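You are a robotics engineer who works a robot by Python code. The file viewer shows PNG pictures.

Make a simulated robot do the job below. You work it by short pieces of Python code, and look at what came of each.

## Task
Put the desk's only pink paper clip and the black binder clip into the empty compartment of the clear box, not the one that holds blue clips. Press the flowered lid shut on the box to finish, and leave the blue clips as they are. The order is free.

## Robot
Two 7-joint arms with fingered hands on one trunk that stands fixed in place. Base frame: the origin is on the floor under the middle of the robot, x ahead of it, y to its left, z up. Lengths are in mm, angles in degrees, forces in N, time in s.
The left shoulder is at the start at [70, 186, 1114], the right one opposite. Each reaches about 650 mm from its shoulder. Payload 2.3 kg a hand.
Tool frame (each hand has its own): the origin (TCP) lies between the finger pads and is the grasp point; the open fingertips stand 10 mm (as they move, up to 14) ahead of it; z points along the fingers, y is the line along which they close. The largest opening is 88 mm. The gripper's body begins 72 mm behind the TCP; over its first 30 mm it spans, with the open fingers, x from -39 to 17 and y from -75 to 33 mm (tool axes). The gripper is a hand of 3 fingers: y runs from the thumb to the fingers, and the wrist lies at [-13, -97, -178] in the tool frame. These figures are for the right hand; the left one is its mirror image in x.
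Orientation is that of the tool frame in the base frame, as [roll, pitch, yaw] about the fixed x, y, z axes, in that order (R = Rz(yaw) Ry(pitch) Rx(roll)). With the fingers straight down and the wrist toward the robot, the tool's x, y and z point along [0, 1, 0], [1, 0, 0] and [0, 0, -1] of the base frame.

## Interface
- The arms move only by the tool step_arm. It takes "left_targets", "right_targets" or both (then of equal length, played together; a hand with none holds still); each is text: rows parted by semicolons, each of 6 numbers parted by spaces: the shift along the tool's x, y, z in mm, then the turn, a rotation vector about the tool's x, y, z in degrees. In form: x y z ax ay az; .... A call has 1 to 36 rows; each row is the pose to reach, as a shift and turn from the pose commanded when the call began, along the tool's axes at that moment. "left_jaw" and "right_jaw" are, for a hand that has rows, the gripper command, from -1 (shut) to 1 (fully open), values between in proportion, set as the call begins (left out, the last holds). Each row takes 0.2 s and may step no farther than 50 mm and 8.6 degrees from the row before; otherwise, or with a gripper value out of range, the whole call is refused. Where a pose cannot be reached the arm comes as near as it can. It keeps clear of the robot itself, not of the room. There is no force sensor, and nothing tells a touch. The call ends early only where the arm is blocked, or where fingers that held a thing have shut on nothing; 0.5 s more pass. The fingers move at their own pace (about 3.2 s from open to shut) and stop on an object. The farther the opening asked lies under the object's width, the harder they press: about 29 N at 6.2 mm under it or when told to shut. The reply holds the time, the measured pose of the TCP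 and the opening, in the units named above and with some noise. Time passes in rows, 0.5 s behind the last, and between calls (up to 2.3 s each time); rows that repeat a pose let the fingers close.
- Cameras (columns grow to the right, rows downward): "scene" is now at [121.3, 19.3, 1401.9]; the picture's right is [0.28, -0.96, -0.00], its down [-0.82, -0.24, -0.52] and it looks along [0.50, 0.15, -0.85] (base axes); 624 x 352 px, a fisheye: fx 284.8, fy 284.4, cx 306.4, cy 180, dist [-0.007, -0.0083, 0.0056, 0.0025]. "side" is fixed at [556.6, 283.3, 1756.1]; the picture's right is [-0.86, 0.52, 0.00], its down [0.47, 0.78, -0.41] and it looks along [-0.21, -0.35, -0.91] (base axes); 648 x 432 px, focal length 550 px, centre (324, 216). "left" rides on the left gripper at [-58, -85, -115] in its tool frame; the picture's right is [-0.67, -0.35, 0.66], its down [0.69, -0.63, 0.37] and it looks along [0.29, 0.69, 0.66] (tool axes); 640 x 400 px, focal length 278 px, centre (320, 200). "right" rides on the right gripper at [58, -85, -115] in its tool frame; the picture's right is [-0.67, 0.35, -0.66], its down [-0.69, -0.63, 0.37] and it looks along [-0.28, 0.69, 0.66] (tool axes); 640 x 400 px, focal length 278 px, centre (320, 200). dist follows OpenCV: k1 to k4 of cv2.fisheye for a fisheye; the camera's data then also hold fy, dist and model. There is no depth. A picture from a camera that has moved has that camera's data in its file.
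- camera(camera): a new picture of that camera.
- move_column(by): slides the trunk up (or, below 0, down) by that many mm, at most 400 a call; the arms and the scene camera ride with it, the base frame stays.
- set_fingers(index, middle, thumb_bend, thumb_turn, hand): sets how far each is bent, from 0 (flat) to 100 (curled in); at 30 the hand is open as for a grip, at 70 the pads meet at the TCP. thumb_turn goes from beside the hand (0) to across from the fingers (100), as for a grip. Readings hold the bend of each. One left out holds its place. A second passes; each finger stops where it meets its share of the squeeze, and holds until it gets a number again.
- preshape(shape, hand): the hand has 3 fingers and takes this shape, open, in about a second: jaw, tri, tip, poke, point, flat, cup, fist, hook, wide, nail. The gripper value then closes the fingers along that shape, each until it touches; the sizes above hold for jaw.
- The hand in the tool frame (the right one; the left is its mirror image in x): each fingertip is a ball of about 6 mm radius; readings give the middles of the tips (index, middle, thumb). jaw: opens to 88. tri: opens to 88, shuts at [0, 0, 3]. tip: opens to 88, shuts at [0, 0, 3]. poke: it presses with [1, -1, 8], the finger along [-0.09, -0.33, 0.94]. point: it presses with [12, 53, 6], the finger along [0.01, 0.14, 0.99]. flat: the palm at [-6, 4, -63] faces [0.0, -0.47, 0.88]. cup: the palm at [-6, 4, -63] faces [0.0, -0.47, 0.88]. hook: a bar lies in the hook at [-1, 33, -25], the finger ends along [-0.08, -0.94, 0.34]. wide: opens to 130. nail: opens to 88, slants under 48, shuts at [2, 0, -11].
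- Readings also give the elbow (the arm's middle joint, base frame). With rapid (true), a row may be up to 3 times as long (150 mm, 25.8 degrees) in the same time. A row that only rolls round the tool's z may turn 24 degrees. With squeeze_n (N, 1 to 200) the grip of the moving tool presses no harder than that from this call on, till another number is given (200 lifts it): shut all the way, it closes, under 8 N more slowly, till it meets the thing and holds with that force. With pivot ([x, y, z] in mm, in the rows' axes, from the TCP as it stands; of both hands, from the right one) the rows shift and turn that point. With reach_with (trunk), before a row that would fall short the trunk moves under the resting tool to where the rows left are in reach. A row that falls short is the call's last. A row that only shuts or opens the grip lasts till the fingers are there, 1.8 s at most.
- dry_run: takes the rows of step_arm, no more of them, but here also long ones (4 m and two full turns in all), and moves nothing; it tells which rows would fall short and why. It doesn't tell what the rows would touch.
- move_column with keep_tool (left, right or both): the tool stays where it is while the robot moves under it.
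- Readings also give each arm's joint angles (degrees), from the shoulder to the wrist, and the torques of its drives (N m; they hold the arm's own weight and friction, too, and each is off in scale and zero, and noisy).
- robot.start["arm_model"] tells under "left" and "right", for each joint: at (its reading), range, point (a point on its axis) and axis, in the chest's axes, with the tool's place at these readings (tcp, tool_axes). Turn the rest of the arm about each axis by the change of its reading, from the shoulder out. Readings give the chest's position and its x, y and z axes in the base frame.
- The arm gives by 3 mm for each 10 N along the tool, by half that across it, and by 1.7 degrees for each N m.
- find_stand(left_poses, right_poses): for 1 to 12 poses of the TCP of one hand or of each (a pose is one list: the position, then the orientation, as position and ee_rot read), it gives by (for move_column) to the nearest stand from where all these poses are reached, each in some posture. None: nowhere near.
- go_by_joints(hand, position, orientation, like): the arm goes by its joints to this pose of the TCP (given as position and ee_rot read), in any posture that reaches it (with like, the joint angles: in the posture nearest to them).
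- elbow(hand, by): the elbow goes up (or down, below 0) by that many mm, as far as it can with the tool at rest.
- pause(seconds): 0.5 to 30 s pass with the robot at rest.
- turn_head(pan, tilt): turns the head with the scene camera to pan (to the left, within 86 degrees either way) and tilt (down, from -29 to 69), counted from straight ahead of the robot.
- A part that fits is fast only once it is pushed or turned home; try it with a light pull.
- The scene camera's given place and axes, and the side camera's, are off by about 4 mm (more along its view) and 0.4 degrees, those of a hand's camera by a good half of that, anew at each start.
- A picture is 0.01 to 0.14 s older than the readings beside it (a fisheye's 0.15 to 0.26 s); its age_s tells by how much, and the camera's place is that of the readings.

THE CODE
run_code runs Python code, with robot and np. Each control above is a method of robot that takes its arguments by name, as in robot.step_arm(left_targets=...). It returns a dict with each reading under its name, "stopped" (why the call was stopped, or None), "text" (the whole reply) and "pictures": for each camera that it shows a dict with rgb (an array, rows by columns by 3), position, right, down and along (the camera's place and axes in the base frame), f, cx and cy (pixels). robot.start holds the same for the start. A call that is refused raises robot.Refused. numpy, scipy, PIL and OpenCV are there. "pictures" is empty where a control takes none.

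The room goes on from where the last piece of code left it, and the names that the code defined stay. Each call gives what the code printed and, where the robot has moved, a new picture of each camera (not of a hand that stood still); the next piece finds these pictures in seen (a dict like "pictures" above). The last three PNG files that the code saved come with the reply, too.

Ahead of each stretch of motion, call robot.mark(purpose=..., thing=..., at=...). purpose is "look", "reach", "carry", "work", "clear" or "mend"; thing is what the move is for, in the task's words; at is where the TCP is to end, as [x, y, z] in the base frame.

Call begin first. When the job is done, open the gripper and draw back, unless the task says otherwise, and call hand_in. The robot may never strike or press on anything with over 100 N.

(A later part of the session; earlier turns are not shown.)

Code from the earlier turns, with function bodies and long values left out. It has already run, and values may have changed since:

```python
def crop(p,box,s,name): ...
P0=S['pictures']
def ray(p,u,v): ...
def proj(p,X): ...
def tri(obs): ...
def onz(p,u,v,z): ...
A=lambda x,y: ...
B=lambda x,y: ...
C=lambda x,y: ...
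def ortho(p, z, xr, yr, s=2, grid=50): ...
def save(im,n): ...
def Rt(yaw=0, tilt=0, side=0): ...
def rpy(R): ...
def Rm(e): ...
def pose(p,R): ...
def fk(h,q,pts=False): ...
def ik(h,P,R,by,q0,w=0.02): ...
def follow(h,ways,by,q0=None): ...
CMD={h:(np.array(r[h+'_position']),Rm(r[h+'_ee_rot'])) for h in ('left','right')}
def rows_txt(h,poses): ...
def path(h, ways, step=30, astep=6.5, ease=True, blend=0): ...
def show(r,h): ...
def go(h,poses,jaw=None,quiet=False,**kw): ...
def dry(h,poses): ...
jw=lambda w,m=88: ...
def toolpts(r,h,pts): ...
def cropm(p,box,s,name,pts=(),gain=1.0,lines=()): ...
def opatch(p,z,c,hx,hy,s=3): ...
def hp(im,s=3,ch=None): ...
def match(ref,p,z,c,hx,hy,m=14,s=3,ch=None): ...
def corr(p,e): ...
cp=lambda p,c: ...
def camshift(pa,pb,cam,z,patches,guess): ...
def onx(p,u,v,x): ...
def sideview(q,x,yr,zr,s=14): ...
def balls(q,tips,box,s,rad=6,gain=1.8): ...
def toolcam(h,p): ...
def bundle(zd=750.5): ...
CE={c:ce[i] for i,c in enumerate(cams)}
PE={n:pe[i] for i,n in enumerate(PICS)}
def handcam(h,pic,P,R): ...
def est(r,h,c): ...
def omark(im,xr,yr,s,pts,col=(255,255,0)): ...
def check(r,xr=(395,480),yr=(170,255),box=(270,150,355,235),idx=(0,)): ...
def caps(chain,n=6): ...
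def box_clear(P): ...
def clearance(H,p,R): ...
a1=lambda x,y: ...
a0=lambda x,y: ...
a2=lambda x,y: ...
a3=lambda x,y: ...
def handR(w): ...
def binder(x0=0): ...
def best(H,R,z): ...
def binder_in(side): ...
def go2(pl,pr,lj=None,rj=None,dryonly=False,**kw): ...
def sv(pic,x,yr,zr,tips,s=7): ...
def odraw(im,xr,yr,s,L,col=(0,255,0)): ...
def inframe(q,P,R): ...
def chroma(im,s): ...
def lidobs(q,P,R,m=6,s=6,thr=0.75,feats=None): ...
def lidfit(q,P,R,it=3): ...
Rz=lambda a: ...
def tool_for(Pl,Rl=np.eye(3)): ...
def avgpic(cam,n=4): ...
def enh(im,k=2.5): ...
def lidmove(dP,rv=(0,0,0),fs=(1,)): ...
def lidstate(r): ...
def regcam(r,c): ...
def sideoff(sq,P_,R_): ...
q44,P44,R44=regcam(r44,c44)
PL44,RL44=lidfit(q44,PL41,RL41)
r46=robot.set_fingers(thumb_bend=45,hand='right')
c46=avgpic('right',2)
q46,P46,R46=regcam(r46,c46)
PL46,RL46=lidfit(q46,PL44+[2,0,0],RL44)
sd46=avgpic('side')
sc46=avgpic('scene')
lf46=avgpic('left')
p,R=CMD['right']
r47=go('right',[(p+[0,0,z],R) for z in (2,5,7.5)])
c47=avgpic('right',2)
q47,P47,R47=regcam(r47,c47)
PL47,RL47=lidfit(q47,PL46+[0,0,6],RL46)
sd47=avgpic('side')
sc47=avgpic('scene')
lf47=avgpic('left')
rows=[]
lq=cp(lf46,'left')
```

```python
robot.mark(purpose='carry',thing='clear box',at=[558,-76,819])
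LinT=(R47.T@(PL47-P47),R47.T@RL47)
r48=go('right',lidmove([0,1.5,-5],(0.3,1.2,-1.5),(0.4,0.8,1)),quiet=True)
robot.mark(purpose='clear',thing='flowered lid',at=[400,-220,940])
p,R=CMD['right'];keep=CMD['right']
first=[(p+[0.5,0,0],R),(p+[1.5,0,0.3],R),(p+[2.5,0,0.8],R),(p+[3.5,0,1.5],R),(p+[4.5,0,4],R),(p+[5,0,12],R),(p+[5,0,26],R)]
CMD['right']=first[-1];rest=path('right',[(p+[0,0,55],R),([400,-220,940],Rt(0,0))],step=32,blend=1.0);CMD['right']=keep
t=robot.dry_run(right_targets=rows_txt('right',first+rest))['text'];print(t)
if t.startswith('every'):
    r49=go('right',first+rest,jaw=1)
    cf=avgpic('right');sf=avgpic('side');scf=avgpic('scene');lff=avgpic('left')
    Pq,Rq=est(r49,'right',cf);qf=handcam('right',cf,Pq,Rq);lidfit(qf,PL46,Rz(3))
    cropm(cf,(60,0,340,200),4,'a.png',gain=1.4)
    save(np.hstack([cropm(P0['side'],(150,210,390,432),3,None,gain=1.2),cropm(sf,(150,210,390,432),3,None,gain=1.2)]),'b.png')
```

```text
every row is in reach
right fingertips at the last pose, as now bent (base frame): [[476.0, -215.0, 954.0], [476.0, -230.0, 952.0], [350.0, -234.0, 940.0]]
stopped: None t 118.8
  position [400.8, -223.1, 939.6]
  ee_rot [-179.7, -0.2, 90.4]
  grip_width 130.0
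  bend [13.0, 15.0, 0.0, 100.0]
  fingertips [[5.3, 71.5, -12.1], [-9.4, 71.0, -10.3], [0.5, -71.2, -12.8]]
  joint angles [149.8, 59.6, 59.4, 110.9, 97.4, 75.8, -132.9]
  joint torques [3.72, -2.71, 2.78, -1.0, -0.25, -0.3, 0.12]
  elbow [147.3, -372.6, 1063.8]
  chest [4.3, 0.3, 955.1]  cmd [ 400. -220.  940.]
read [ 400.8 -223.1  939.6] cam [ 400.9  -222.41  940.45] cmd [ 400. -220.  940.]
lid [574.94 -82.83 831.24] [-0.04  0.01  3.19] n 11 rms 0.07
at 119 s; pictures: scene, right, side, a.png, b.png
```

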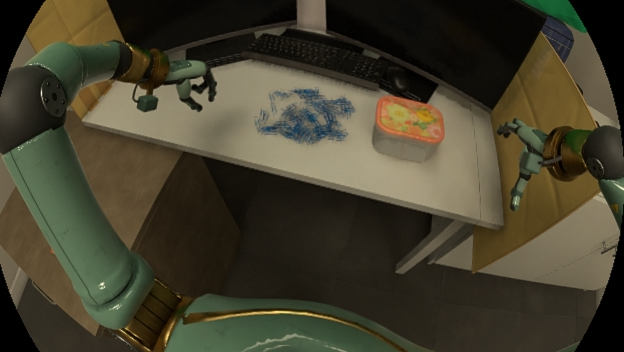

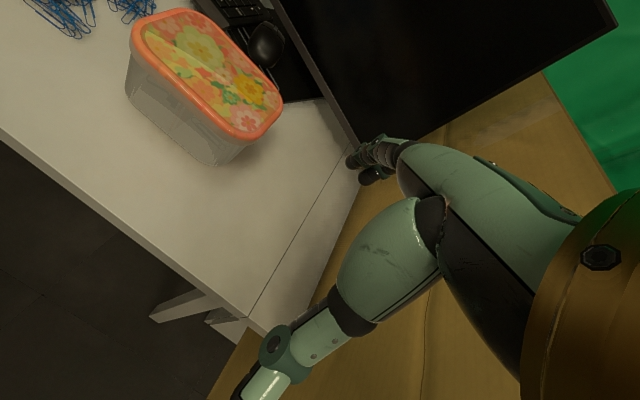

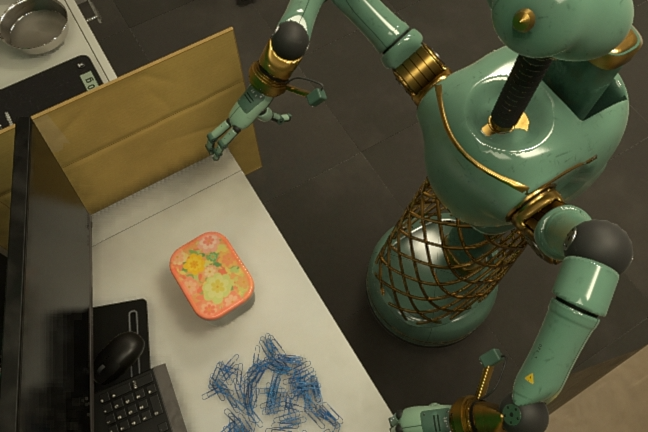

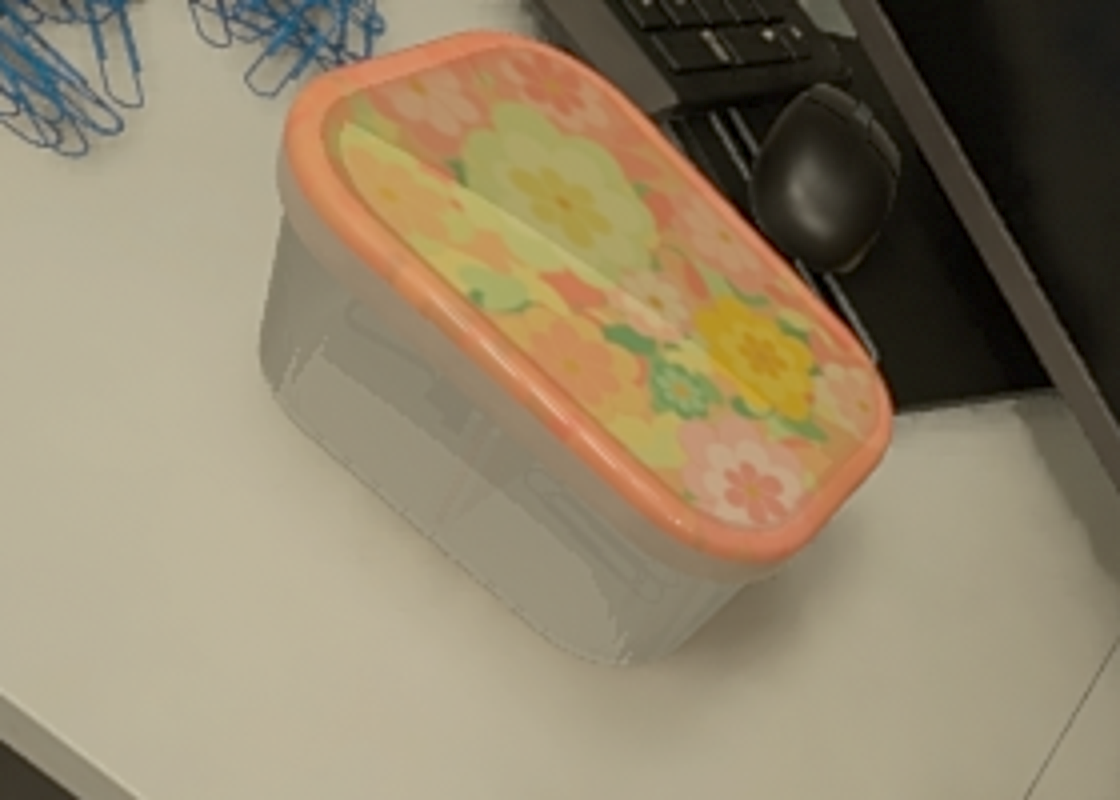

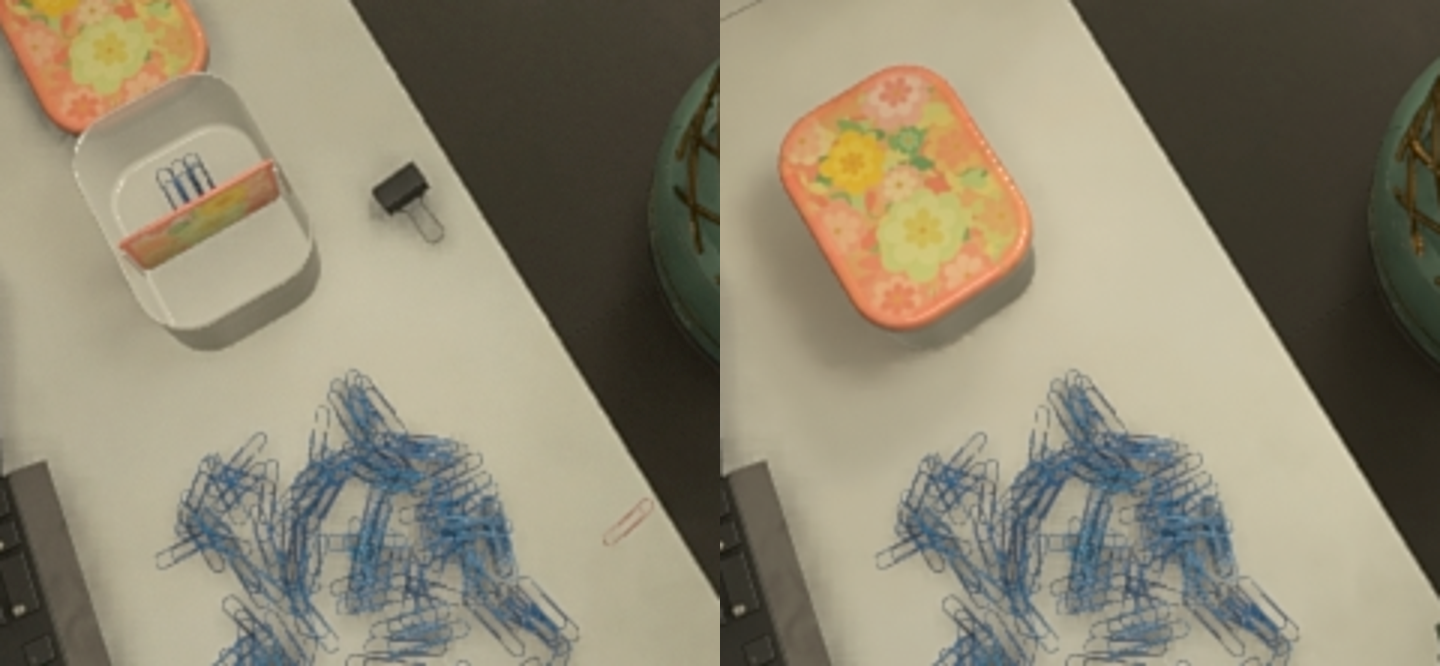

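Request:
hand_in()

```text
Handed in.
```

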